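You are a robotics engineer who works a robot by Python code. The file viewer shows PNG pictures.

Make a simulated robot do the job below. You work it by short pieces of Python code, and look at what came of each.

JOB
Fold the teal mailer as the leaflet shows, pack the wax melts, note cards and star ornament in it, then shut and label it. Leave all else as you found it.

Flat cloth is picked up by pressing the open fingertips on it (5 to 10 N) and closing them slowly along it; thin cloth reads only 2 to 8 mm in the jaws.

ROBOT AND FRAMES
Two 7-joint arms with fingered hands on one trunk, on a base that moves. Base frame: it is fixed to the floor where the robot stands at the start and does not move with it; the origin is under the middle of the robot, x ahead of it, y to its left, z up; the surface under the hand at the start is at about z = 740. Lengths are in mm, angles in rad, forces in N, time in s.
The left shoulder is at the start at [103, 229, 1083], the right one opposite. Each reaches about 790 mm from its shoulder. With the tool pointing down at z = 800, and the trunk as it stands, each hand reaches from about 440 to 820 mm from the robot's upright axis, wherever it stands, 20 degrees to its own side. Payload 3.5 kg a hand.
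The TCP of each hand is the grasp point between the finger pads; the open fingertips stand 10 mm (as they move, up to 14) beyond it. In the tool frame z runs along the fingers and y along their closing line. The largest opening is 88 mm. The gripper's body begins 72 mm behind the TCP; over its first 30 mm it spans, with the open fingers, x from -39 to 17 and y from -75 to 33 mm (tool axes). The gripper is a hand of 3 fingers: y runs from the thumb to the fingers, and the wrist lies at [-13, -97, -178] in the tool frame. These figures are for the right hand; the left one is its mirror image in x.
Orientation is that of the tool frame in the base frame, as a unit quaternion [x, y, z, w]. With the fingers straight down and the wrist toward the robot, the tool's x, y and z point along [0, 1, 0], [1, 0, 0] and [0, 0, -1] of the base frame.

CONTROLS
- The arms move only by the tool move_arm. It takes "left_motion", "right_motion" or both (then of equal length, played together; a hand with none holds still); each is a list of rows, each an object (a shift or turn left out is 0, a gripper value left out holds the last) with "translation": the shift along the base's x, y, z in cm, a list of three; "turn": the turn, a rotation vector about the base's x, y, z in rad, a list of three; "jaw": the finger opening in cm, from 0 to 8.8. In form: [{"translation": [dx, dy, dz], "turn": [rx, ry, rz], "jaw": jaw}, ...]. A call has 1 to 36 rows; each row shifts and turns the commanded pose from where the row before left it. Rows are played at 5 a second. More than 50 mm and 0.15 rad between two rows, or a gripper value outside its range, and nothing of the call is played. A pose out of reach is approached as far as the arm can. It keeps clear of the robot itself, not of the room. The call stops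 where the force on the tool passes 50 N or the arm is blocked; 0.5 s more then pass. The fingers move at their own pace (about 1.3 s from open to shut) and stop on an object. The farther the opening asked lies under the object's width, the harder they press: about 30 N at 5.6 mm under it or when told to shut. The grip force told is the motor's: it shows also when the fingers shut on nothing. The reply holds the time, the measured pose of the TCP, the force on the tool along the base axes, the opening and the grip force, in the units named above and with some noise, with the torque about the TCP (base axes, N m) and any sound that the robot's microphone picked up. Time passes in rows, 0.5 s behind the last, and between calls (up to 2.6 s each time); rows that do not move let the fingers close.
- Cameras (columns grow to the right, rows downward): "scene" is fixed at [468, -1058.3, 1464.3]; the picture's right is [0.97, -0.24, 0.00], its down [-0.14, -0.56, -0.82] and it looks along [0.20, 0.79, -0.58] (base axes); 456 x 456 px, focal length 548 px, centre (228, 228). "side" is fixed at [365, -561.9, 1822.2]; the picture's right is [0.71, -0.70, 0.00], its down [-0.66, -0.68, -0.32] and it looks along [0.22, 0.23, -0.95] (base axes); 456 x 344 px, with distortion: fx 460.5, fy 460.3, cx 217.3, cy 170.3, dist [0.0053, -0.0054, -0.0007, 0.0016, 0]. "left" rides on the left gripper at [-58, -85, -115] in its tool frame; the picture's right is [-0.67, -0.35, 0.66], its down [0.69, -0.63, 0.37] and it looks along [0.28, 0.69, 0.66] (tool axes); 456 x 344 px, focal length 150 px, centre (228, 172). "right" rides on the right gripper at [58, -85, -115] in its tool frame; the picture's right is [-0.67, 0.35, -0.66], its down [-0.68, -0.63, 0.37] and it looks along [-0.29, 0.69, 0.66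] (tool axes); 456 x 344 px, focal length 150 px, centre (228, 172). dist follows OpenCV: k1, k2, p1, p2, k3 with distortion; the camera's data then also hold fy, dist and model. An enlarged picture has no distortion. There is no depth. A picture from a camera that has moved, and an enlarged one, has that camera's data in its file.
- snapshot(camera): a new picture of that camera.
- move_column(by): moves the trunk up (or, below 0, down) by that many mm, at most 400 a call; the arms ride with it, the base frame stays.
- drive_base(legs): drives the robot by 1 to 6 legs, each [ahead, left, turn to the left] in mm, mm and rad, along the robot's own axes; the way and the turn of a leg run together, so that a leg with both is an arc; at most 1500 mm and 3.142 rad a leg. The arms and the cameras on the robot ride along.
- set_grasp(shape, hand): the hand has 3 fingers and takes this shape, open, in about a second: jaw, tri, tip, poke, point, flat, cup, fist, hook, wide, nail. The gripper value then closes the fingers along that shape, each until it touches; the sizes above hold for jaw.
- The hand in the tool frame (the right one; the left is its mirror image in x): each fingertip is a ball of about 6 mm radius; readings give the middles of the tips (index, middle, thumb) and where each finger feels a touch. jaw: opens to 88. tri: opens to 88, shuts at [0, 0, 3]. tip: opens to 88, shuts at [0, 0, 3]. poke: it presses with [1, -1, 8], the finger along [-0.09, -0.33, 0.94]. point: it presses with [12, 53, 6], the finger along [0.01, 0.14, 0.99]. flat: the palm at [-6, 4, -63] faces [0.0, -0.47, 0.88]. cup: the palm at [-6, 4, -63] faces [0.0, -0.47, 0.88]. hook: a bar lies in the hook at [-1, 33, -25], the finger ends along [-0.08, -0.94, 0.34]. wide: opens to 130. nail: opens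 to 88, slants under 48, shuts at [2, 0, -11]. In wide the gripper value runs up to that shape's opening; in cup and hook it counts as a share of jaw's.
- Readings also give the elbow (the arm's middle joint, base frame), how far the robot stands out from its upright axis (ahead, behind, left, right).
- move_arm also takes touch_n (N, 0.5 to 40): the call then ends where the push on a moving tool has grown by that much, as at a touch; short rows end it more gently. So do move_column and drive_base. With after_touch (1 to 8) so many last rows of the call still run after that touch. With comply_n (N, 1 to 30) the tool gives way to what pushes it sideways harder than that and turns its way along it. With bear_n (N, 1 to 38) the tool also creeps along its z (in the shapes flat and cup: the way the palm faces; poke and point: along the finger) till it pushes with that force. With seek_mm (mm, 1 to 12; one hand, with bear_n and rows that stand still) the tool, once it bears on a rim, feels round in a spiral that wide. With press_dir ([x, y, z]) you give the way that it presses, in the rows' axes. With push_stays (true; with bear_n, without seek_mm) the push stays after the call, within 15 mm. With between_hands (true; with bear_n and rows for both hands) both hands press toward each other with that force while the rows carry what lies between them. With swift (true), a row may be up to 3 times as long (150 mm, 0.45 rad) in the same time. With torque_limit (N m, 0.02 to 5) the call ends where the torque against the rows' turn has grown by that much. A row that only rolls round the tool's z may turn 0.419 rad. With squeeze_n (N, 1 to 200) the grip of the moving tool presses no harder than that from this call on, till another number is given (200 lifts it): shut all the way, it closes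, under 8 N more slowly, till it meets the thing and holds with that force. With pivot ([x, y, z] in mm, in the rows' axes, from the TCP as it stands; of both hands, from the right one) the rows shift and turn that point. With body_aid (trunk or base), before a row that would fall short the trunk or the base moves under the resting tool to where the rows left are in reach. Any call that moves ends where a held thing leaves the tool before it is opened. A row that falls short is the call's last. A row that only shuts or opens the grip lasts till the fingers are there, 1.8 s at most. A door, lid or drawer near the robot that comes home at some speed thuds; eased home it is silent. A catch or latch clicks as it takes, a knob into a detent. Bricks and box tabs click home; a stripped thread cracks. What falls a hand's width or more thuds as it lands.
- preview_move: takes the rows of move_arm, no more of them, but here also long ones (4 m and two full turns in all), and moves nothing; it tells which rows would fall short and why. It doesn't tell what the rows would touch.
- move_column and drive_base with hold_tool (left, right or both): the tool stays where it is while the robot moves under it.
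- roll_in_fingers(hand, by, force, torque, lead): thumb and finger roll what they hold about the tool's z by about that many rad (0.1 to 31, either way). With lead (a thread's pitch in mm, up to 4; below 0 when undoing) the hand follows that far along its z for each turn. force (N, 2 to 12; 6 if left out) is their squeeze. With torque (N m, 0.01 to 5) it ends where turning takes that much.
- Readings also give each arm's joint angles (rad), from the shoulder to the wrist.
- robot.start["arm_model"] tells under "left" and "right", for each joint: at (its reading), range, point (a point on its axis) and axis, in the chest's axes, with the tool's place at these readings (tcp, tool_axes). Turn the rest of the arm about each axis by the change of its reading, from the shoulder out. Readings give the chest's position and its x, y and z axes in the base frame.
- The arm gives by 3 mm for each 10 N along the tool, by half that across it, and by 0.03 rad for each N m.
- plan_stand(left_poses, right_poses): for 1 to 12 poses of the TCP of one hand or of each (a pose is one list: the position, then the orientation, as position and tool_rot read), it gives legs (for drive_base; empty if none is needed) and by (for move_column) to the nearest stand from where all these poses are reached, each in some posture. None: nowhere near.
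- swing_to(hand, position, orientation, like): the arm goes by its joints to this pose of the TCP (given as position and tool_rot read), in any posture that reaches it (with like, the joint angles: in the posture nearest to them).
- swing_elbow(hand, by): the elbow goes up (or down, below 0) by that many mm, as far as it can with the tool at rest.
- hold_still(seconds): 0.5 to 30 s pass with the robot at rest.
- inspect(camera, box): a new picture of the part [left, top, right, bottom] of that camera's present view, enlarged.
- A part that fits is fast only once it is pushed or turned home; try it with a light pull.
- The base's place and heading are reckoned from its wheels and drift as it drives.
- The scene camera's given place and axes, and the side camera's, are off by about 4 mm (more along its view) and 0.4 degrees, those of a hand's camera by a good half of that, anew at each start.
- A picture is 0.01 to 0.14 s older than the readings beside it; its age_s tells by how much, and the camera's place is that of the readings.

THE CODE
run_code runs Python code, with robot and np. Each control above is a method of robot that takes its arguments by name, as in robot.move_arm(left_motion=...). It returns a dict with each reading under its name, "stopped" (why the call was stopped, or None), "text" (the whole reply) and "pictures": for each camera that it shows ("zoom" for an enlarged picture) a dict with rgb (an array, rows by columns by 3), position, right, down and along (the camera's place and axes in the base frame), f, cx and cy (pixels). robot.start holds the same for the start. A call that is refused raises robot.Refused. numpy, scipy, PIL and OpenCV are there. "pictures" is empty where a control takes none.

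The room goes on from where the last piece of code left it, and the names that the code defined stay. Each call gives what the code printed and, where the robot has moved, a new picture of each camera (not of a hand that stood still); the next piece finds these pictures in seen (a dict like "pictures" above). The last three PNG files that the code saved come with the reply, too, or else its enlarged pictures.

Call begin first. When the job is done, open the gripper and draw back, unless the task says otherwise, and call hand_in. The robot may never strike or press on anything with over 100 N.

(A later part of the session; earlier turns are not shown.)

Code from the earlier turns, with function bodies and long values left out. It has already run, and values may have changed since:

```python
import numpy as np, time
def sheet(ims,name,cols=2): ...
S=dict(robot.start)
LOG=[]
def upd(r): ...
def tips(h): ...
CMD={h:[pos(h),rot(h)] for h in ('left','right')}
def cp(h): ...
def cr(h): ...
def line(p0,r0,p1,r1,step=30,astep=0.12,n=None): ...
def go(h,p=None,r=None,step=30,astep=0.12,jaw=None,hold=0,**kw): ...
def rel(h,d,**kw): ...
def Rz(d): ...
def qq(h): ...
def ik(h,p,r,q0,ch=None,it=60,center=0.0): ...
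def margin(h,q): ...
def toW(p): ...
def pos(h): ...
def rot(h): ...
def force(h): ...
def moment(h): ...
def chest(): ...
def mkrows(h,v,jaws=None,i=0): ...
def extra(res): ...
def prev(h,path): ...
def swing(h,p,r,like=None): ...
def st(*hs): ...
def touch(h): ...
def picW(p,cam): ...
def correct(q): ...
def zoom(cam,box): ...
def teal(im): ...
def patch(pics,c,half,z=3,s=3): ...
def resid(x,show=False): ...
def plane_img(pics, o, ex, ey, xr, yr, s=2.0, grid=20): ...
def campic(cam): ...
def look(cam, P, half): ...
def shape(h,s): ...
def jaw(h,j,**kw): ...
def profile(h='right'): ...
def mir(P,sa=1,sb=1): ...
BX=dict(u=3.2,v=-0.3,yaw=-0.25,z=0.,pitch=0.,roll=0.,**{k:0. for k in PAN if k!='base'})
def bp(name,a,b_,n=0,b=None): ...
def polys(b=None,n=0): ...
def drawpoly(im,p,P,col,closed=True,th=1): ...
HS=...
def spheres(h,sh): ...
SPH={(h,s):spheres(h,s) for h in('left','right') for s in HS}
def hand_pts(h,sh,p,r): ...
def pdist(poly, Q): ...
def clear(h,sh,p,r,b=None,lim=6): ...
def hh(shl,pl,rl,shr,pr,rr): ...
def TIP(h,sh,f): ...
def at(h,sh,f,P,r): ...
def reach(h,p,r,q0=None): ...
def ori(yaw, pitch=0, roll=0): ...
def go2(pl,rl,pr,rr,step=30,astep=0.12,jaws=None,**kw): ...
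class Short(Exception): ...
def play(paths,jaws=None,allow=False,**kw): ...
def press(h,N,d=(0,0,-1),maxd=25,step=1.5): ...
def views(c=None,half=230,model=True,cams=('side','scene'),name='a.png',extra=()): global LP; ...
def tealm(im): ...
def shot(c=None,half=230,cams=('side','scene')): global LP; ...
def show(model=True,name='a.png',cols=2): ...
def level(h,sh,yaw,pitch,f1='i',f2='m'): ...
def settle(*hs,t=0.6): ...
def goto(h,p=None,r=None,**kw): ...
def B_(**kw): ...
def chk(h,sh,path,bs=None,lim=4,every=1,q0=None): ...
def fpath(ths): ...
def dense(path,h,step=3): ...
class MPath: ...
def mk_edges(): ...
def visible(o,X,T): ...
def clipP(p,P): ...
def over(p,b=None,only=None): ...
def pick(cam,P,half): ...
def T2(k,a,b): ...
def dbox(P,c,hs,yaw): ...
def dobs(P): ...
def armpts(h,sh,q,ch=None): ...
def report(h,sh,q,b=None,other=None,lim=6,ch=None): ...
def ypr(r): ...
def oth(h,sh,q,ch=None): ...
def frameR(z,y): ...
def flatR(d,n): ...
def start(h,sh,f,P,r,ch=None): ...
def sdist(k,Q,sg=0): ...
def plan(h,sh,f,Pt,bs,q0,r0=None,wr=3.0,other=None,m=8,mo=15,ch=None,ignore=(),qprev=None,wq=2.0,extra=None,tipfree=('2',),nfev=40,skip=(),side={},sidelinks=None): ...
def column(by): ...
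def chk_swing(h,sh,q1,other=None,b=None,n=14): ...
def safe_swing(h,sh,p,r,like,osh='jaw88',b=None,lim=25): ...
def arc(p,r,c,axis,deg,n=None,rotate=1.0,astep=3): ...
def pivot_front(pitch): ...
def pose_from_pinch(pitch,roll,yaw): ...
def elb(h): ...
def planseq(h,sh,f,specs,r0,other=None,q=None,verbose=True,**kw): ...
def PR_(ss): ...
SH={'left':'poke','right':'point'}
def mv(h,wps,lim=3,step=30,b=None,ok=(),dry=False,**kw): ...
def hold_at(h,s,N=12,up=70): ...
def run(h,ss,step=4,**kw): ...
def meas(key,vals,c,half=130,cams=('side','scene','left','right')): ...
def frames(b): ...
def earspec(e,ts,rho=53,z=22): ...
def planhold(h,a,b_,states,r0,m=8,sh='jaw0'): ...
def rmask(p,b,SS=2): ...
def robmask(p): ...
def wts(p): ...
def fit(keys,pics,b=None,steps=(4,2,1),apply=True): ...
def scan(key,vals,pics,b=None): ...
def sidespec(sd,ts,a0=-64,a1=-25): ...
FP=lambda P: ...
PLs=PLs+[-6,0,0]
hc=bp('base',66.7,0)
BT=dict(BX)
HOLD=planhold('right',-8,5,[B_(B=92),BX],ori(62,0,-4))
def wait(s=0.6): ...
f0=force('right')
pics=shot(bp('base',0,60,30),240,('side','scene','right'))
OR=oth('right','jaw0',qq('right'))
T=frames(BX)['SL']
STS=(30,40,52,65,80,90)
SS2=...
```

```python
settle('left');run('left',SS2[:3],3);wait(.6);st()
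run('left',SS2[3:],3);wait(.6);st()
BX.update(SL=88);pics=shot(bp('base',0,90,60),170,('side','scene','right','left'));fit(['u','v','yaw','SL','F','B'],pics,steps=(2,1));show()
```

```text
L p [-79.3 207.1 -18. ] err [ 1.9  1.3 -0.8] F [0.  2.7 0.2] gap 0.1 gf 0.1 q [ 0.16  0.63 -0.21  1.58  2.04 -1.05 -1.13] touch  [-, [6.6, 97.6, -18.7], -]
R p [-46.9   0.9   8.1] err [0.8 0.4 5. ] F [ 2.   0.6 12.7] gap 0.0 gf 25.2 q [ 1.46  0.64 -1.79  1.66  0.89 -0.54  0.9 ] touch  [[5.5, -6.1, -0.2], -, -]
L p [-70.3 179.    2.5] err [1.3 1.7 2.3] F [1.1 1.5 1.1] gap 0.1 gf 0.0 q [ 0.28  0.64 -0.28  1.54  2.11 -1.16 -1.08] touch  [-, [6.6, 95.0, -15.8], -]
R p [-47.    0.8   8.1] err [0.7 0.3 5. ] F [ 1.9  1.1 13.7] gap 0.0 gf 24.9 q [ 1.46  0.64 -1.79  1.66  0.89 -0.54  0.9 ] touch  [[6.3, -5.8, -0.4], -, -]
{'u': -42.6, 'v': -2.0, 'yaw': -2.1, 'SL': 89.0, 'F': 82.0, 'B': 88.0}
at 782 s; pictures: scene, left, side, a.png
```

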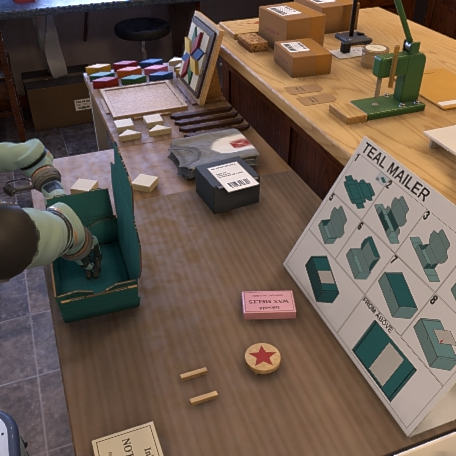

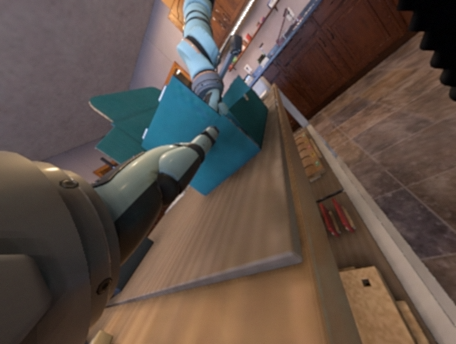

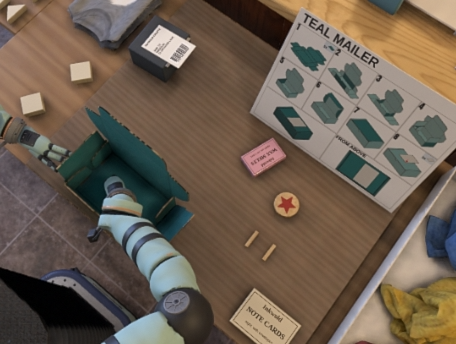

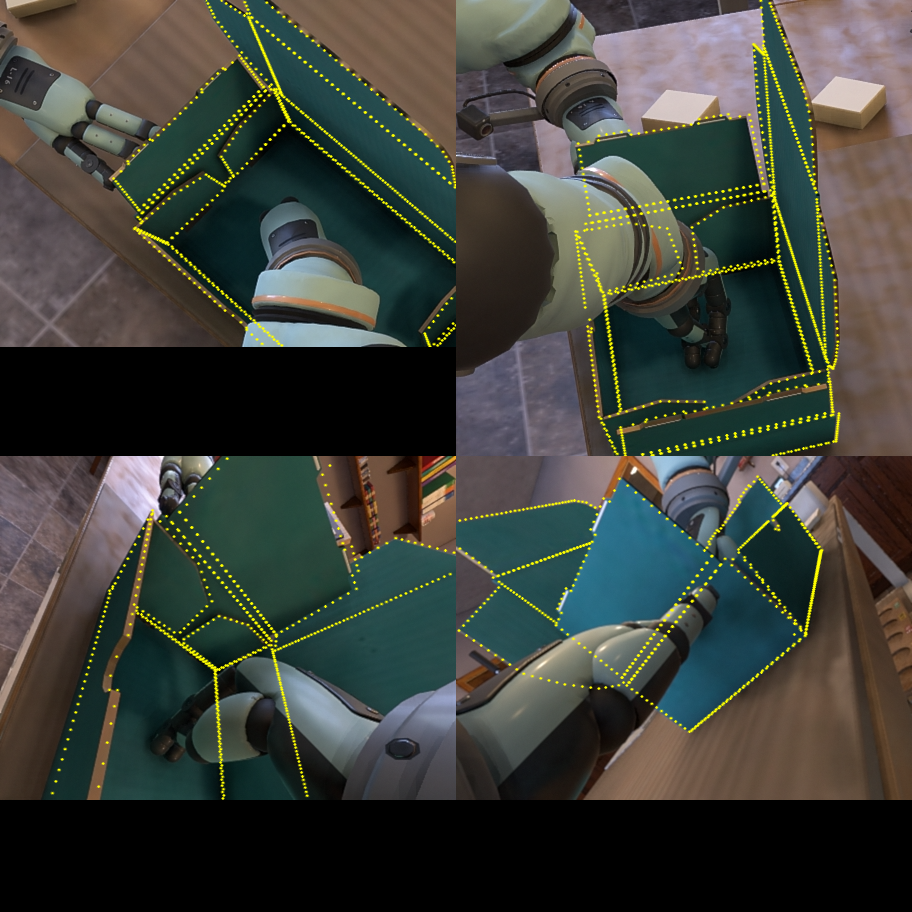

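```python
rel('left',[0,20,-3],step=4);rel('left',[-5,45,-8],step=8);BX['SL']=58
mv('left',[cp('left')+[0,50,40],([-60,260,170],ori(-90,35))]);shape('left','jaw');SH['left']='jaw88';settle('left')
rel('right',[0,0,22],step=6);settle('right')
HOLD=planhold('right',-6,-38,[B_(B=92),BX],ori(70,-4,-4))
mv('right',[(HOLD['p']+[0,0,22],HOLD['r'])],step=10);goto('right',HOLD['p']+[0,0,12],HOLD['r']);press('right',14);OR=oth('right','jaw0',qq('right'))
def jawsh(j):
    j=int(round(j));k='jaw%d'%j
    if k not in HS:
        a,b,t=('jaw0','jaw40',j/40) if j<40 else ('jaw40','jaw88',(j-40)/48)
        HS[k]={f:(np.array(HS[a][f])*(1-t)+np.array(HS[b][f])*t).tolist() for f in 'imt'}
        for h in('left','right'): SPH[h,k]=spheres(h,k)
    return k
pics=shot(bp('base',0,60,50),200,('side','scene','right','left'));fit(['u','v','yaw','SL','F','B','eFL','eBL'],pics,steps=(2,1));show()
def rollpose(sd,Sa,phi,rho,rs,a0=-4,pitch=None,j=None,sq=0):
    sb=1 if sd=='L' else -1;b=B_(**{'S'+sd:Sa,'P'+sd:phi/2,'I'+sd:phi/2})
    Fp=bp('I'+sd,a0,sb*(179.7+rho),-7.3,b);Tp=bp('S'+sd,a0,sb*(107.7+rs),-7.3,b)
    inw=Rz(BX['yaw']).apply([0,-sb,0])
    if pitch is None: d=Fp-Tp;pitch=np.degrees(np.arctan2(d[2],d@inw));j=np.linalg.norm(d)-12
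    r=ori(BX['yaw']-sb*90,pitch,sb*4)
    return dict(p=Fp-r.apply([0,j/2+6,2.8]),r=r,j=max(0,j-sq),b=b,phi=phi,pitch=pitch)
def rollplan(sd):
    return [rollpose(sd,50,0,46,0,pitch=48,j=70),rollpose(sd,60,2,46,0,pitch=48,j=70),rollpose(sd,75,14,46,0,pitch=48,j=70),rollpose(sd,89,28,46,0,pitch=48,j=70),rollpose(sd,90,45,47,0,pitch=48,j=70)]+[rollpose(sd,90,ph,rho,rs) for ph,rho,rs in[(60,48,42),(75,48,42),(90,48,42),(105,48,42),(120,48,40),(135,48,38),(150,48,34),(162,48,30),(172,47,27),(180,46,25)]]
def rollcheck(h,RP,other):
    q=qq(h)
    for s in RP:
        q,e=ik(h,s['p'],s['r'],q,center=.3);print(s['phi'],s['p'].round(),'pitch',round(s['pitch']),'j',round(s['j']),round(e,1),round(margin(h,q),2),report(h,jawsh(s['j']),q,s['b'],other,lim=5))
RP=rollplan('L');rollcheck('left',RP,OR)
```

```text
hold [70. -4. -4.] [ 1.18  0.76 -1.4   1.67  1.33 -0.79  0.21] [{'base': (0.3, 'i2'), 'table': (2.9, 'i2')}, {'base': (0.3, 'i2'), 'table': (2.9, 'i2')}]
press right 14.8
{'u': -42.6, 'v': -3.0, 'yaw': -2.4, 'SL': 56.0, 'F': 82.0, 'B': 88.0, 'eFL': 94.0, 'eBL': 87.0}
0 [-35. 216.  59.] pitch 48 j 70 0.0 0.3 {'IL': (-7.1, 'm1')}
2 [-36. 199.  73.] pitch 48 j 70 0.0 0.33 {'IL': (-4.2, 'm1')}
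14 [-38. 161.  89.] pitch 48 j 70 0.0 0.4 {'IL': (0.2, 'm2')}
28 [-39. 120.  90.] pitch 48 j 70 0.0 0.48 {'IL': (0.2, 'm2')}
45 [-40. 104.  84.] pitch 48 j 70 0.0 0.51 {'IL': (0.1, 'i2')}
60 [-41.  90.  76.] pitch 51 j 65 0.0 0.5 {'eBL': (2.0, 't2'), 'SL': (1.2, 't2'), 'IL': (-0.4, 'i2')}
75 [-41.  86.  71.] pitch 41 j 63 0.0 0.63 {'eBL': (2.6, 't2'), 'SL': (1.4, 't2'), 'IL': (-0.4, 'i2')}
90 [-42.  84.  64.] pitch 31 j 59 0.0 0.76 {'eBL': (3.1, 't2'), 'SL': (1.2, 't2'), 'IL': (-0.6, 'i2')}
105 [-42.  83.  58.] pitch 20 j 54 0.0 0.9 {'eBL': (3.7, 't2'), 'SL': (0.9, 't2'), 'IL': (-0.8, 'i2')}
120 [-43.  84.  51.] pitch 11 j 48 0.0 0.96 {'eBL': (3.9, 't2'), 'SL': (0.4, 't2'), 'IL': (-1.1, 'i2')}
135 [-43.  86.  44.] pitch 2 j 42 0.0 0.93 {'eBL': (4.6, 't2'), 'SL': (0.6, 't2'), 'IL': (-1.0, 'i2')}
150 [-43.  90.  37.] pitch -6 j 34 0.0 0.92 {'eBL': (4.8, 't2'), 'SL': (0.5, 't2'), 'IL': (-0.9, 'i2')}
162 [-43.  94.  31.] pitch -10 j 26 0.0 0.93 {'eBL': (4.7, 't2'), 'SL': (0.3, 't2'), 'PL': (3.8, 't1'), 'IL': (-0.9, 'i2')}
172 [-43.  98.  28.] pitch -13 j 18 0.0 0.93 {'eBL': (4.4, 't2'), 'SL': (0.1, 't2'), 'PL': (3.5, 't1'), 'IL': (-1.0, 'i2')}
180 [-43. 101.  27.] pitch -14 j 11 0.0 0.93 {'eFL': (0.8, 'i2'), 'eBL': (4.1, 't2'), 'SL': (-0.3, 't2'), 'PL': (3.5, 't1'), 'IL': (-1.2, 'i2')}
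at 803 s; pictures: scene, right, left, side, a.png
```

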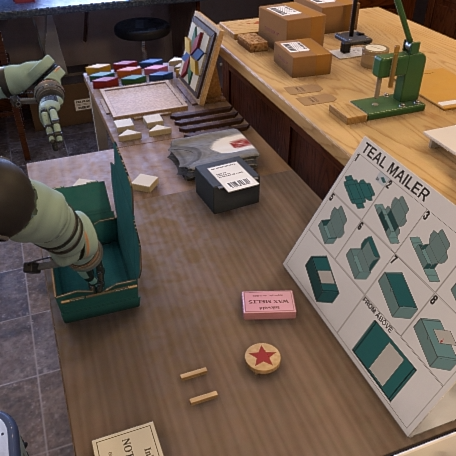

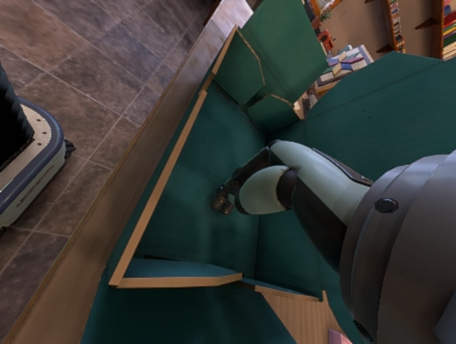

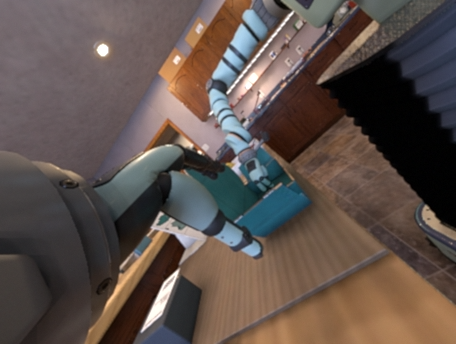

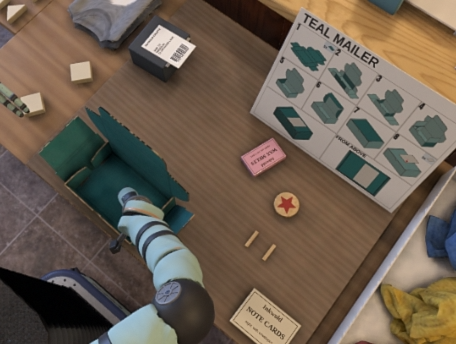

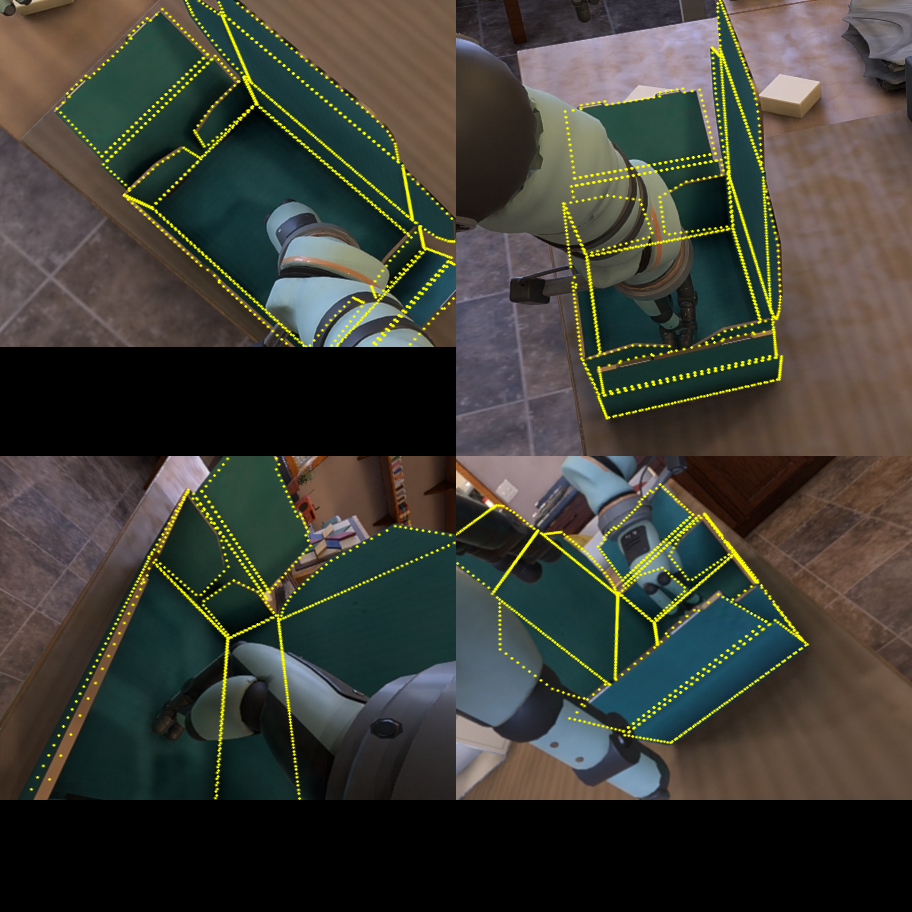

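```python
JCMD={}
def runroll(h,ss,step=3,**kw):
    path=[];js=[];p,r=CMD[h];j0=JCMD[h];jl=j0
    for s in ss:
        seg=line(p,r,s['p'],s['r'],step,0.04);n=len(seg)
        for k in range(n):
            jj=j0+(s['j']-j0)*(k+1)/n
            if abs(jj-jl)>=3.2: js.append(float(jj));jl=jj
            else: js.append(None)
        path+=seg;p,r,j0=s['p'],s['r'],s['j']
    res=play({h:path},{h:js},**kw);JCMD[h]=jl;SH[h]=jawsh(jl);return res
jaw('left',70,squeeze_n=15);JCMD['left']=70;SH['left']=jawsh(70)
p0=RP[0]['p']+[0,18,0]
print(prev('left',[(p0+[0,20,50],RP[0]['r'])]+[(s['p'],s['r']) for s in RP]))
mv('left',[(p0+[0,25,50],RP[0]['r']),p0]);settle('left');st('left');print(elb('left'))
runroll('left',RP[:5],4);wait(.6);st()
BX.update(RP[4]['b']);pics=shot(bp('base',0,90,70),130,('side','scene','right','left'));fit(['u','v','yaw','SL','PL','IL'],pics,steps=(4,2,1));show()
```

```text
every row is in reach
L p [-39.1 231.8  57.9] err [0. 0. 0.] F [0.  0.1 0.1] gap 69.4 gf 0.0 q [ 0.59  0.53  0.    0.94  2.71 -2.15 -1.04] touch None
[-298.18  375.05  167.7 ]
L p [-39.  106.8  85.2] err [1.2 2.7 1.3] F [-0.6  0.4  0.2] gap 69.5 gf 0.0 q [ 0.55  0.34 -0.05  1.26  2.4  -1.82 -1.  ] touch  [-, [6.4, 42.3, 9.7], -]
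R p [-47.3 -44.3   6.9] err [0.7 3.  4.9] F [ 1.1  2.3 15.5] gap 0.0 gf 24.9 q [ 1.64  0.68 -2.05  1.67  1.11 -0.28  0.59] touch  [[5.8, -6.2, -0.4], -, -]
{'u': -42.6, 'v': -1.0, 'yaw': -2.1, 'SL': 90.0, 'PL': 21.5, 'IL': 22.5}
at 815 s; pictures: scene, left, side, a.png
```

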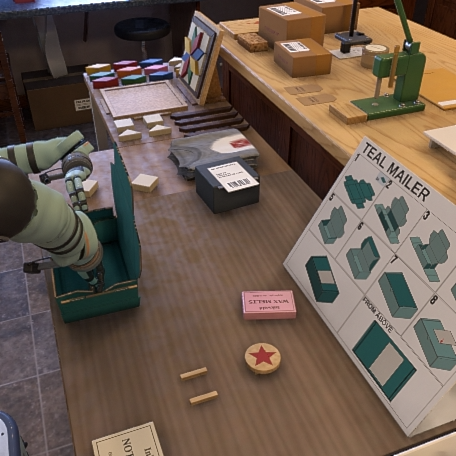

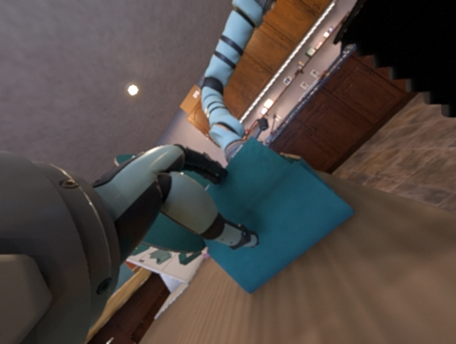

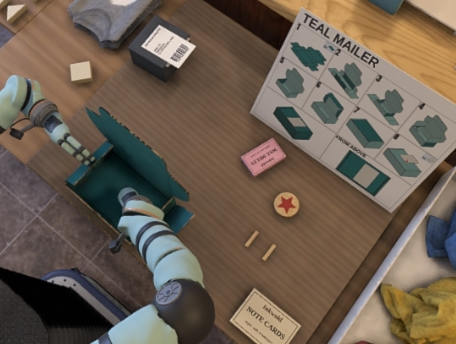

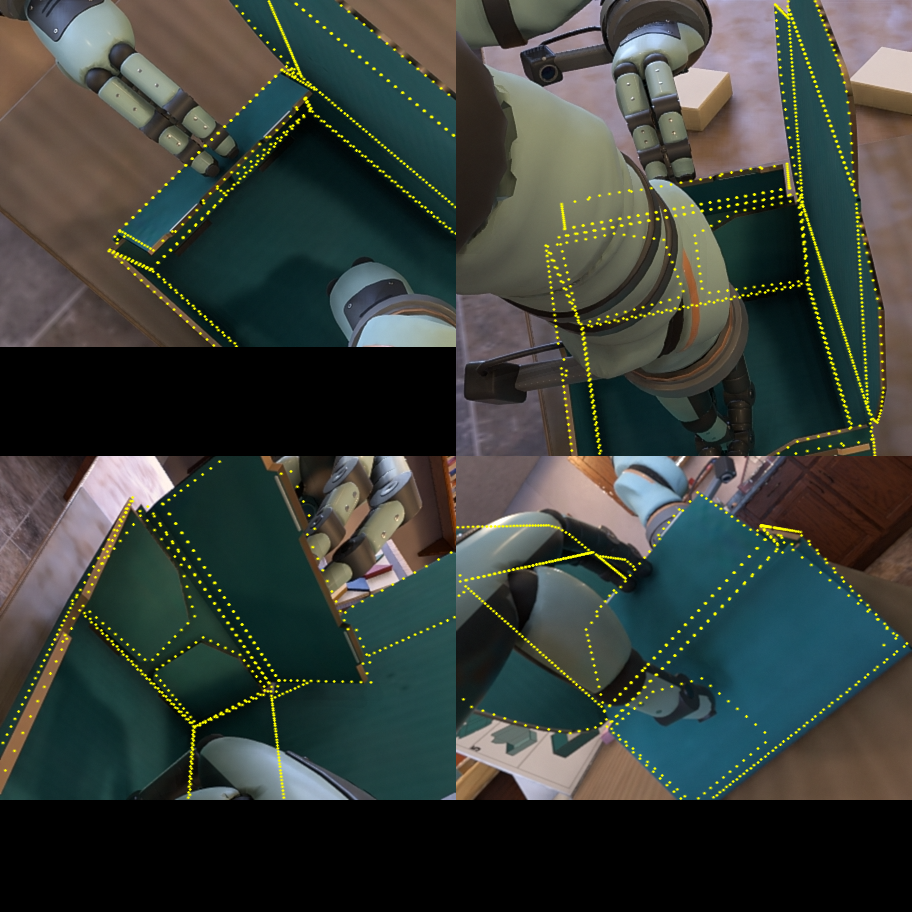

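```python
res=runroll('left',RP[5:8],3);wait(.6);st('left');print(S['left_fingertips'])
res=runroll('left',RP[8:10],3);wait(.6);st('left');print(S['left_fingertips'])
BX.update(RP[9]['b'],v=-1);pics=shot(bp('base',0,90,50),110,('side','scene','right','left'));fit(['SL','PL','IL'],pics,steps=(4,2,1));show(False)
```

```text
L p [-39.4  85.9  65.4] err [2.5 2.1 0.9] F [0.2 0.7 1.9] gap 60.5 gf 0.0 q [ 0.56  0.36 -0.17  1.43  2.07 -1.69 -0.86] touch  [[-5.3, 32.8, 8.0], [6.0, 35.9, 9.9], -]
[[-5.6, 34.9, 3.4], [8.6, 35.9, 3.0], [0.6, -35.7, 3.5]]
L p [-39.9  84.7  49.9] err [ 2.9  1.1 -0.6] F [0.5 0.7 1.2] gap 51.9 gf 0.0 q [ 0.62  0.4  -0.3   1.55  1.77 -1.7  -0.6 ] touch  [-, [5.8, 31.9, 11.2], -]
[[-4.4, 31.9, 2.9], [8.9, 31.9, 4.2], [0.4, -33.2, 2.7]]
{'SL': 90.0, 'PL': 64.0, 'IL': 60.0}
at 822 s; pictures: scene, left, side, a.png
```

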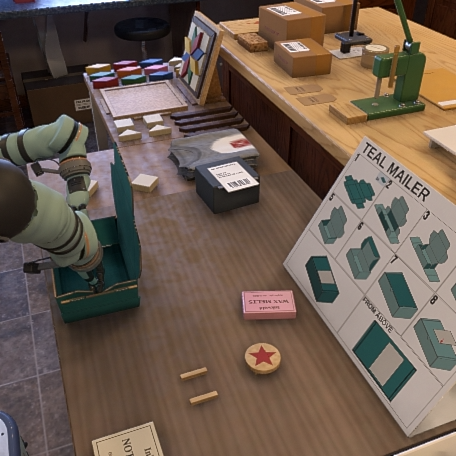

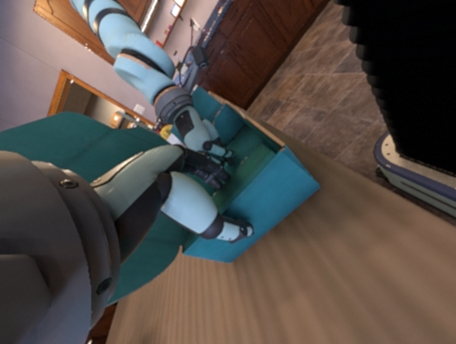

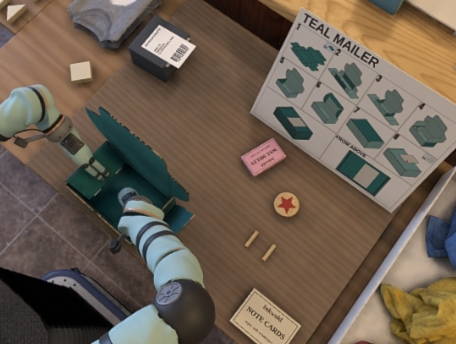

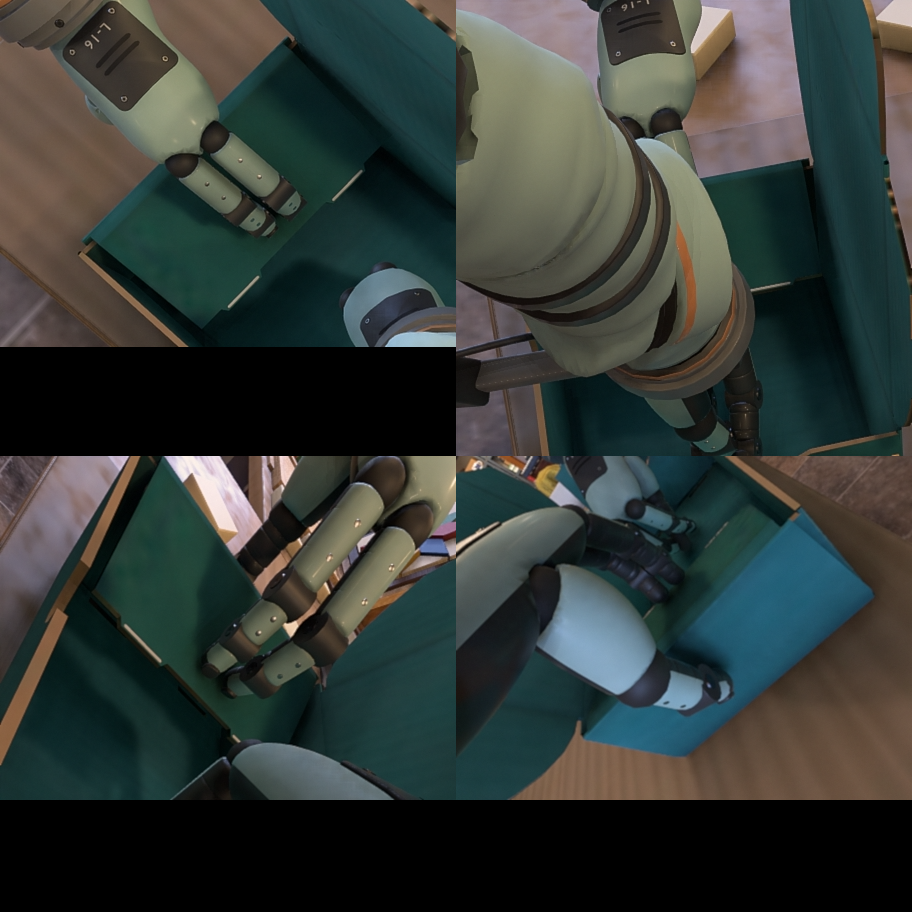

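```python
res=runroll('left',RP[10:13],2.5);wait(.6);st('left');print(S['left_fingertips'],extra(res))
shot(bp('base',0,90,25),90,('side','right'));a=[p['rgb'] for p in LP.values()]
res=runroll('left',RP[13:],2);wait(.6);st('left');print(S['left_fingertips'],extra(res))
shot(bp('base',0,90,25),90,('side','right'));sheet(a+[p['rgb'] for p in LP.values()],'a.png')
```

```text
L p [-39.6  95.6  32.9] err [3.4 1.8 1.6] F [-0.1  0.6  2.1] gap 25.7 gf 1.6 q [ 0.72  0.43 -0.51  1.59  1.56 -1.81 -0.32] touch  [[-4.9, 13.2, 4.4], [8.2, 13.4, 6.0], [-0.1, -13.3, 1.0]]
[[-4.8, 18.5, 3.5], [9.3, 17.0, 1.8], [0.7, -18.4, 2.3]] []
L p [-40.4  98.6  32.2] err [ 2.3 -2.2  5.3] F [ 2.5 -9.2  8.7] gap 22.9 gf 15.5 q [ 0.73  0.42 -0.52  1.59  1.53 -1.85 -0.29] touch  [[-6.4, 14.9, 6.1], [7.0, 16.2, 8.4], [-0.3, -10.2, 1.7]]
[[-5.6, 16.7, 3.0], [10.8, 17.9, 2.7], [-0.2, -15.1, 2.0]] []
at 827 s; pictures: scene, left, side, a.png
```

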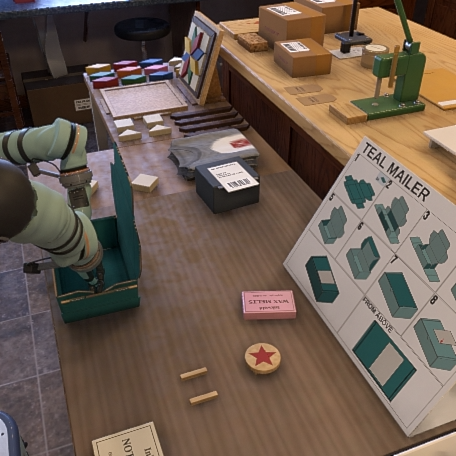

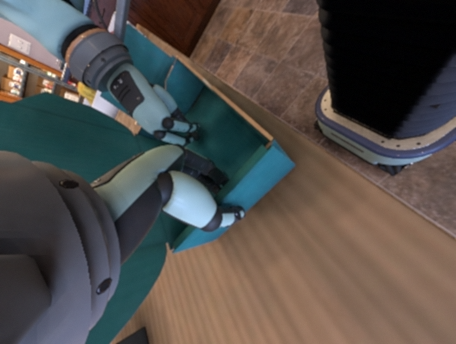

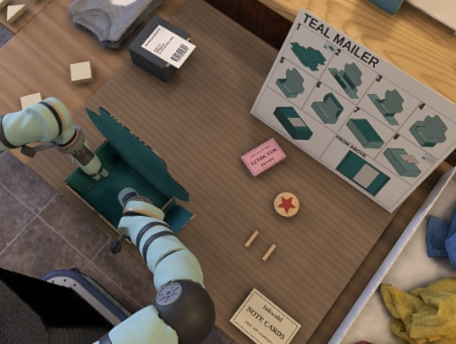

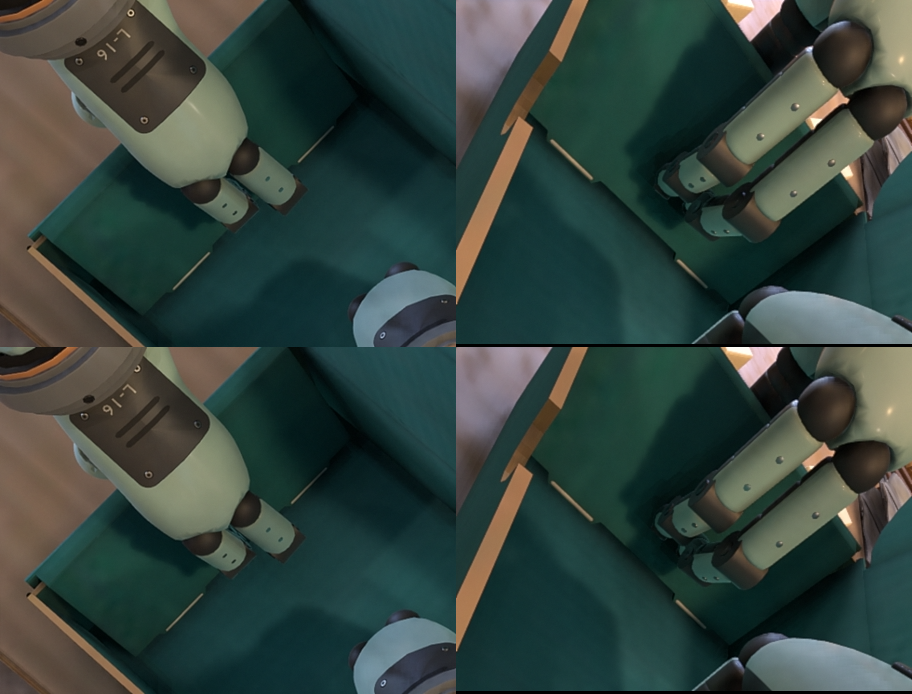

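```python
rel('left',[1,-2.5,4],step=1.5);wait(.6);st('left')
for sq in (24,32):
    res=jaw('left',4,squeeze_n=sq,allow=True);wait(.6);print(sq,extra(res));st('left')
    if S['left_finger_gap']<14: break
shot(bp('base',0,90,25),90,('side','right'));show(False)
```

```text
L p [-40.7  97.   31.4] err [ 1.  -1.3  0.5] F [-0.3 -5.7  2.9] gap 22.7 gf 15.2 q [ 0.74  0.42 -0.52  1.58  1.54 -1.86 -0.29] touch  [[-6.5, 13.6, 4.6], [5.7, 16.0, 8.2], [0.4, -10.6, 1.2]]
24 []
L p [-39.6 102.2  31.4] err [2.  4.  0.5] F [0.2 3.7 1.5] gap 12.0 gf 24.4 q [ 0.74  0.43 -0.52  1.58  1.53 -1.86 -0.29] touch  [[-4.1, 4.7, 2.0], [8.9, 5.2, 2.6], [-0.7, -5.1, -0.2]]
at 831 s; pictures: scene, left, side, a.png
```

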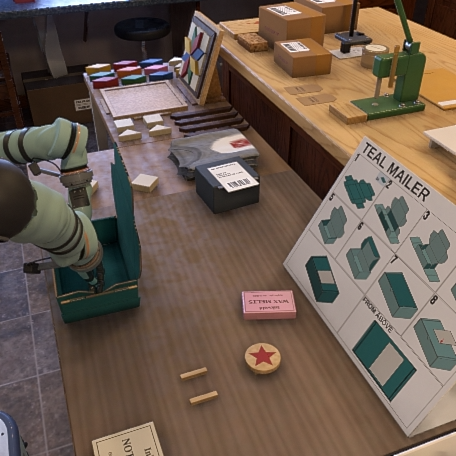

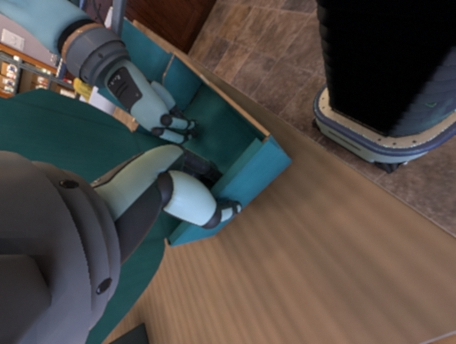

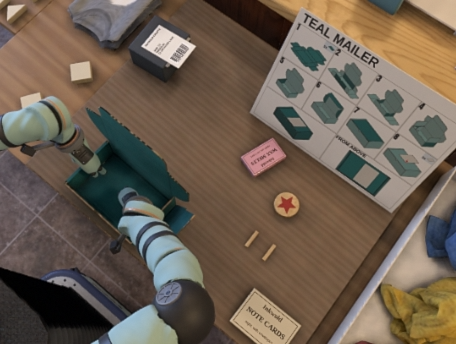

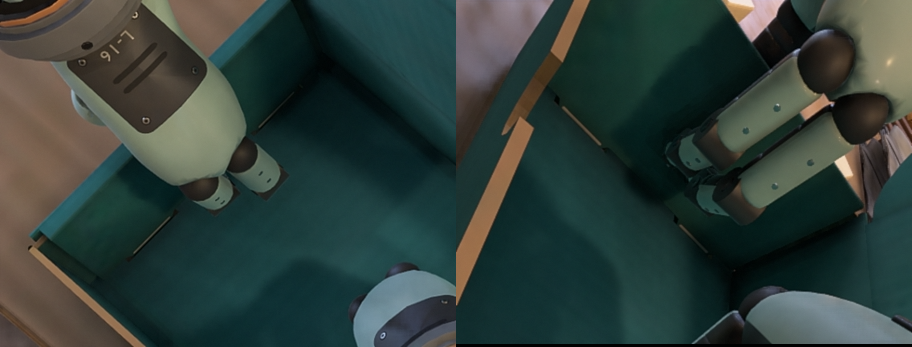

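```python
print(res['text']);print([k for k in res.keys()])
for l in LOG[-14:]:
    ks=[k for k in l if 'sound' in k or 'hear' in k]
    if ks or 'click' in l['text']: print(l['t'],[l[k] for k in ks])
sheet([look('right',bp('base',sa*35,101,4),24)['rgb'] for sa in(-1,1)]+[look('side',bp('base',sa*35,101,4),24)['rgb'] for sa in(-1,1)],'a.png')
```

```text
t: 829.9
left_position: [407.5, -89.7, 779.9]
left_tool_rot: [0.991, 0.039, 0.031, -0.123]
left_wrist_force: [0.3, 6.2, 0.4]
left_mean force: [-0.66, -1.98, 1.19]
left_moment: [-0.05, -0.01, 0.02]
left_finger_gap: 17.1
left_gripper_force: 23.7
left_shape: jaw
left_fingertips: [[-4.9, 7.8, 0.9], [9.0, 10.0, 0.9], [0.3, -8.7, 0.4]]
left_touch: [[-5.1, 4.4, 0.9], [9.4, 5.5, 2.2], [0.0, -4.8, -0.5]]
left_joint angles: [0.737, 0.426, -0.524, 1.583, 1.532, -1.862, -0.288]
left_elbow: [161.2, 104.7, 922.8]
right_position: [416.1, -237.4, 756.5]
right_tool_rot: [0.114, 0.992, -0.041, 0.03]
right_wrist_force: [0.2, -0.9, 16.1]
right_mean force: [0.25, 2.26, 14.62]
right_moment: [-0.02, 0.07, -0.01]
right_finger_gap: 0.0
right_gripper_force: 25.3
right_shape: jaw
right_fingertips: [[3.9, -9.0, -1.3], [-8.4, -4.4, -1.4], [-1.6, 12.6, -4.9]]
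right_touch: [[5.7, -5.0, -1.2], -, -]
right_joint angles: [1.642, 0.675, -2.056, 1.663, 1.114, -0.281, 0.592]
right_elbow: [343.9, -514.7, 1148.3]
left joints allow a turn about the tool's z of: [2.793, -1.92]
trunk travel left (down, up): [-221.0, 234.0]
robot x, y, heading: [-59.9, -244.4, 0.117]
stands out: [534.0, 259.0, 398.0, 387.0]
chest position: [-42.6, -241.7, 1143.3]
chest axes: [[0.9826, 0.1148, -0.1463], [-0.1162, 0.9932, -0.001], [0.1452, 0.018, 0.9892]]
['stopped', 'text', 't', 'left_position', 'left_tool_rot', 'left_wrist_force', 'left_mean force', 'left_moment', 'left_finger_gap', 'left_gripper_force', 'left_shape', 'left_fingertips', 'left_touch', 'left_joint angles', 'left_elbow', 'right_position', 'right_tool_rot', 'right_wrist_force', 'right_mean force', 'right_moment', 'right_finger_gap', 'right_gripper_force', 'right_shape', 'right_fingertips', 'right_touch', 'right_joint angles', 'right_elbow', "left joints allow a turn about the tool's z of", 'trunk travel left (down, up)', 'robot x, y, heading', 'stands out', 'chest position', 'chest axes', 'pictures', 'short']
at 831 s; pictures: a.png
```

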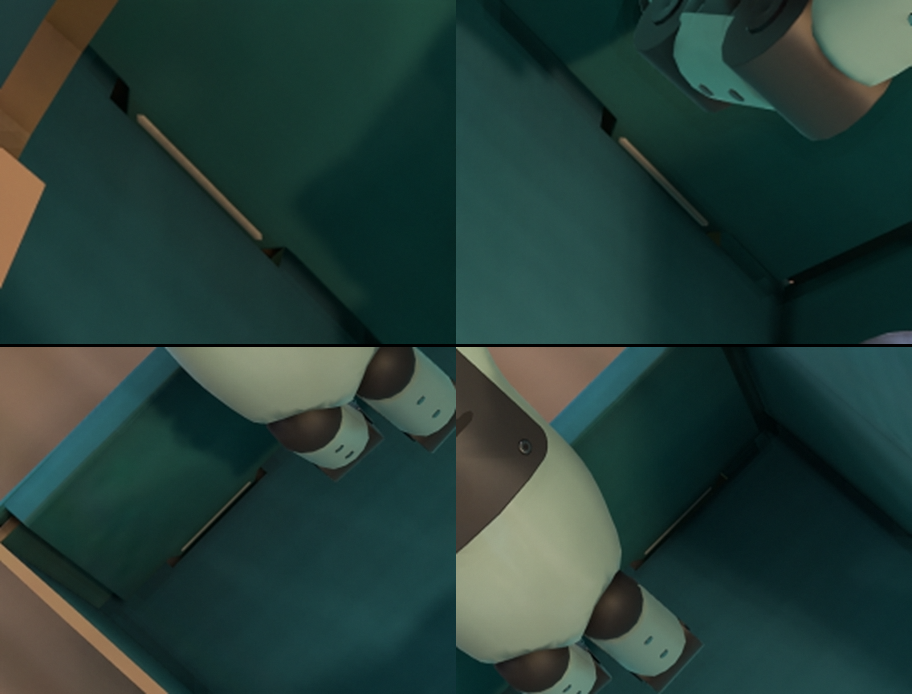

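```python
def sounds(n=6):
    base=('t:','left_','right_','trunk travel','robot x','stands','chest','left joints','right joints','stopped in row')
    return [(l['t'],x) for l in LOG[-n:] for x in l['text'].split('\n') if not x.startswith(base)]
rel('left',[1,3.5,0],step=1.5);rel('left',[0,0,-3],step=1);wait(.6);st('left');print(sounds())
a=[look('right',bp('base',-35,101,4),24)['rgb']]
rel('left',[0,0,3],step=1.5);jaw('left',20,allow=True);wait(.8);st('left');print(sounds())
a+=[look('right',bp('base',-35,101,4),24)['rgb']]
sheet(a+[look('right',bp('base',0,101,30),90)['rgb'],look('side',bp('base',0,101,30),90)['rgb']],'a.png')
```

```text
L p [-37.9 103.7  30.4] err [2.8 2.  2.5] F [-1.7  1.1  8.8] gap 11.7 gf 24.2 q [ 0.74  0.43 -0.52  1.58  1.53 -1.86 -0.3 ] touch  [[-4.9, 4.9, 2.4], [10.5, 5.0, 2.9], [-0.5, -5.7, 0.0]]
[]
>> heard: click, click
L p [-38.1 104.3  31. ] err [2.6 2.5 0.1] F [ 0.   0.1 -0.4] gap 20.2 gf 0.0 q [ 0.74  0.43 -0.52  1.58  1.54 -1.86 -0.29] touch None
[(835.5, 'heard: click, click')]
at 836 s; pictures: scene, left, side, a.png
```

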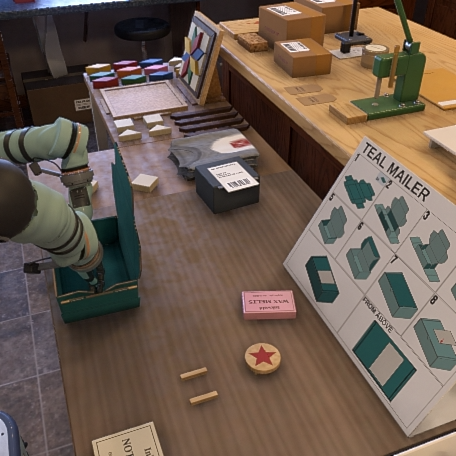

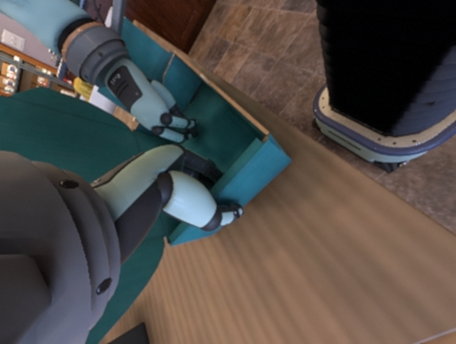

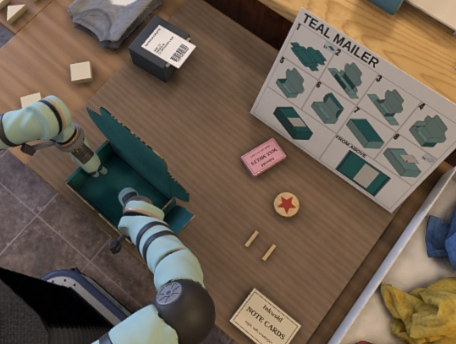

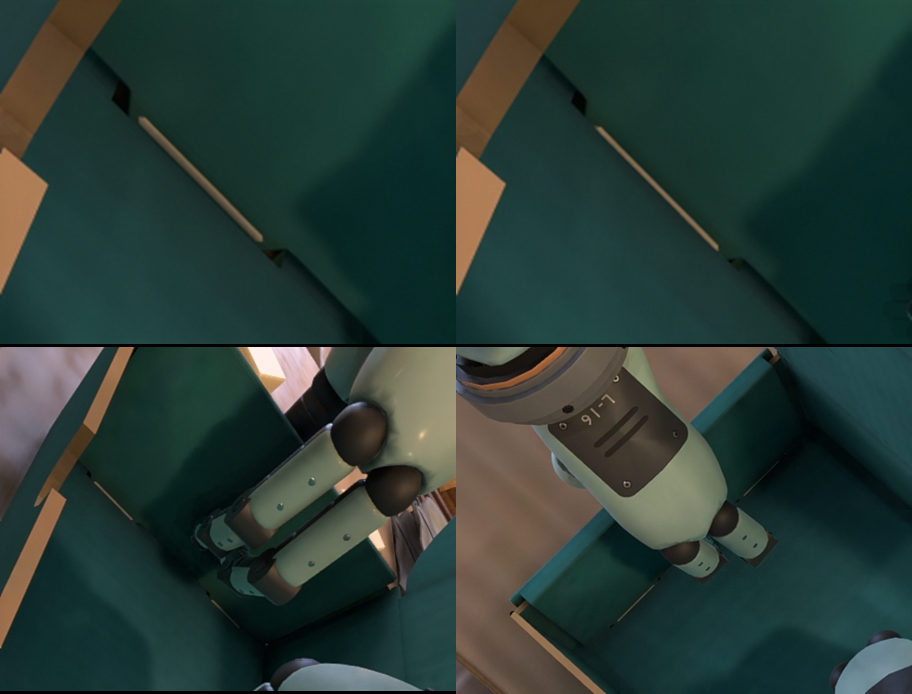

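```python
jaw('left',40);SH['left']='jaw40';BX.update(SL=90,PL=90,IL=90,eFL=90,eBL=90)
rel('left',[0,-4,75],step=12);rel('right',[0,0,125],step=15);settle()
mv('right',[([-60,-270,190],ori(85,25))]);jaw('right',70,squeeze_n=15);JCMD['right']=70;SH['right']=jawsh(70)
jaw('left',0,squeeze_n=25);SH['left']='jaw0';settle()
pics=shot(bp('base',0,-20,50),220,('side','scene','right'));fit(['u','v','yaw','SR','F','B','eFR','eBR'],pics,steps=(2,1));show()
HOLD=planhold('left',-6,38,[B_(B=92),BX],ori(-72,-4,4))
hold_at('left',HOLD,14,up=90);OL=oth('left','jaw0',qq('left'))
pics=shot(bp('base',0,-60,50),180,('side','scene','right','left'));fit(['u','v','yaw','SR'],pics,steps=(1,.5))
RP=rollplan('R');rollcheck('right',RP,OL)
```

```text
>> heard: click, click
{'u': -41.6, 'v': -2.0, 'yaw': -2.7, 'SR': 56.0, 'F': 86.0, 'B': 88.0, 'eFR': 95.0, 'eBR': 94.0}
hold [-72.  -4.   4.] [ 1.19  0.72 -1.4   1.63  1.37 -0.8   0.15] [{'base': (0.3, 'i2'), 'table': (2.9, 'i2')}, {'base': (0.3, 'i2'), 'table': (2.9, 'i2')}]
press left 14.4
{'u': -41.6, 'v': -1.5, 'yaw': -2.7, 'SR': 56.0}
0 [ -54. -220.   59.] pitch 48 j 70 0.0 0.33 {'IR': (-7.1, 'm1')}
2 [ -53. -203.   73.] pitch 48 j 70 0.0 0.36 {'IR': (-4.2, 'm1')}
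14 [ -51. -165.   89.] pitch 48 j 70 0.0 0.43 {'IR': (0.2, 'm2')}
28 [ -49. -124.   90.] pitch 48 j 70 0.0 0.52 {'IR': (0.2, 'm2')}
45 [ -49. -108.   84.] pitch 48 j 70 0.0 0.54 {'IR': (0.1, 'i2')}
60 [-48. -95.  76.] pitch 51 j 65 0.0 0.53 {'SR': (1.2, 't2'), 'IR': (-0.4, 'i2')}
75 [-48. -91.  71.] pitch 41 j 63 0.0 0.67 {'SR': (1.4, 't2'), 'IR': (-0.4, 'i2')}
90 [-49. -88.  64.] pitch 31 j 59 0.0 0.81 {'SR': (1.2, 't2'), 'IR': (-0.6, 'i2')}
105 [-49. -87.  58.] pitch 20 j 54 0.0 0.92 {'SR': (0.9, 't2'), 'IR': (-0.8, 'i2')}
120 [-50. -88.  51.] pitch 11 j 48 0.0 0.88 {'SR': (0.4, 't2'), 'IR': (-1.1, 'i2')}
135 [-50. -90.  44.] pitch 2 j 42 0.0 0.85 {'SR': (0.6, 't2'), 'IR': (-1.0, 'i2')}
150 [-50. -94.  37.] pitch -6 j 34 0.0 0.85 {'SR': (0.5, 't2'), 'IR': (-0.9, 'i2')}
162 [-51. -98.  31.] pitch -10 j 26 0.0 0.86 {'SR': (0.3, 't2'), 'PR': (3.8, 't1'), 'IR': (-0.9, 'i2')}
172 [ -51. -102.   28.] pitch -13 j 18 0.0 0.86 {'SR': (0.1, 't2'), 'PR': (3.5, 't1'), 'IR': (-1.0, 'i2')}
180 [ -51. -105.   27.] pitch -14 j 11 0.0 0.86 {'eFR': (-0.2, 'i2'), 'eBR': (0.8, 'm2'), 'SR': (-0.3, 't2'), 'PR': (3.5, 't1'), 'IR': (-1.2, 'i2')}
at 861 s; pictures: scene, right, left, side, a.png
```

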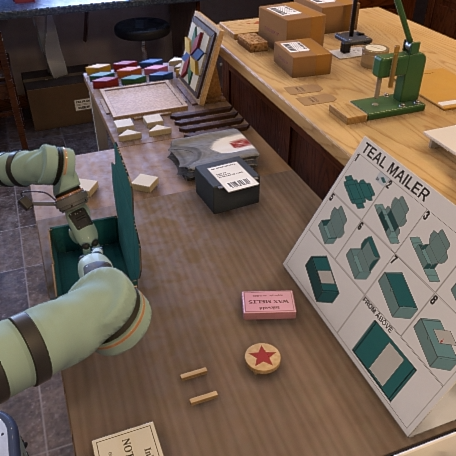

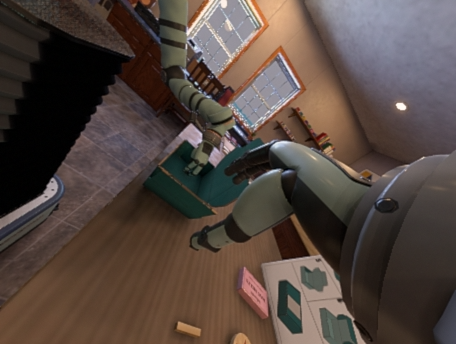

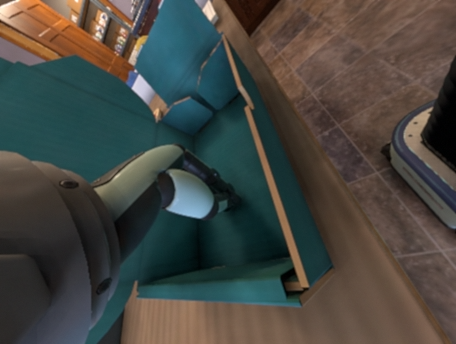

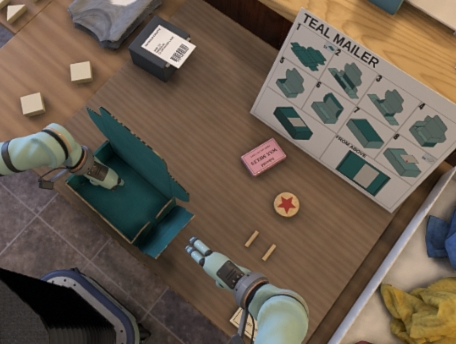

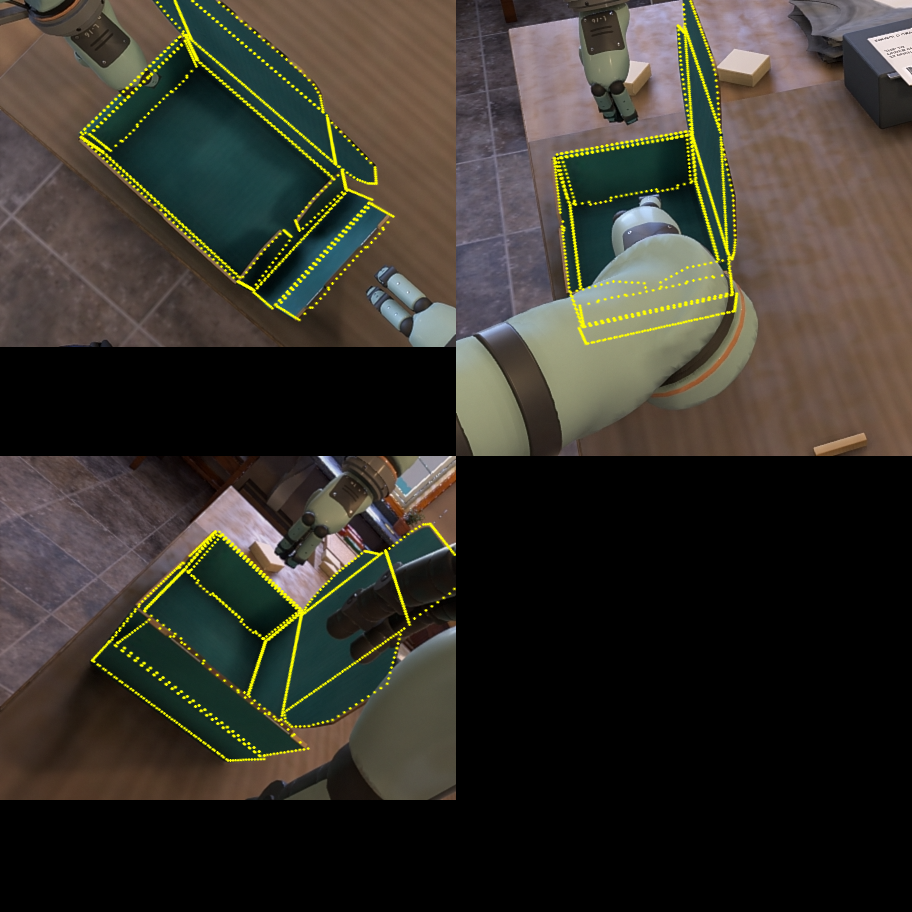

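```python
print(sounds(60));print([(l['t'],l['left_finger_gap'],np.round(toW(l['left_position']))) for l in LOG if 834<l['t']<843])
a=[look('left',bp('base',sa*35,101,4),30)['rgb'] for sa in (-1,1)]
p0=RP[0]['p']+[0,-18,0]
print(prev('right',[(p0+[0,-20,50],RP[0]['r'])]+[(s['p'],s['r']) for s in RP]))
mv('right',[(p0+[0,-25,50],RP[0]['r']),p0]);settle('right');go('right',p0,RP[0]['r']);print(elb('right'))
runroll('right',RP[:5],4);wait(.6);st('right')
runroll('right',RP[5:10],3);wait(.6);st()
BX.update(SR=90,PR=60,IR=60);pics=shot(bp('base',0,-90,50),110,('side','left'));sheet(a+[over(p) for p in pics],'a.png')
```

```text
[(835.5, 'heard: click, click'), (837.2, 'heard: click, click')]
[(835.5, 19.6, array([-38., 104.,  31.])), (836.2, 20.2, array([-38., 104.,  31.])), (837.2, 39.6, array([-38., 104.,  31.])), (839.7, 39.6, array([-38.,  99., 106.])), (842.5, 39.6, array([-36.,  99., 105.]))]
every row is in reach
[-333.09 -388.39  165.2 ]
R p [ -44.7 -108.3   85.1] err [3.9 0.  1.2] F [ 0.3 -1.5  0.3] gap 70.6 gf 0.0 q [ 0.47  0.4  -0.1   1.38  2.38 -1.64 -1.04] touch  [-, [-6.4, 42.6, 9.8], -]
L p [-43.4  40.6  10.6] err [-1.   0.   4.5] F [-0.8 -0.2 12.8] gap 0.0 gf 24.6 q [ 0.64  0.32 -0.54  1.62  1.22 -1.53 -0.09] touch None
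R p [-45.5 -87.5  50.9] err [4.  0.3 0.4] F [ 0.5 -0.5  1.3] gap 51.2 gf 0.0 q [ 0.58  0.49 -0.38  1.64  1.73 -1.53 -0.55] touch  [[5.2, 29.3, 8.4], [-5.9, 31.9, 9.9], -]
at 880 s; pictures: scene, right, side, a.png
```

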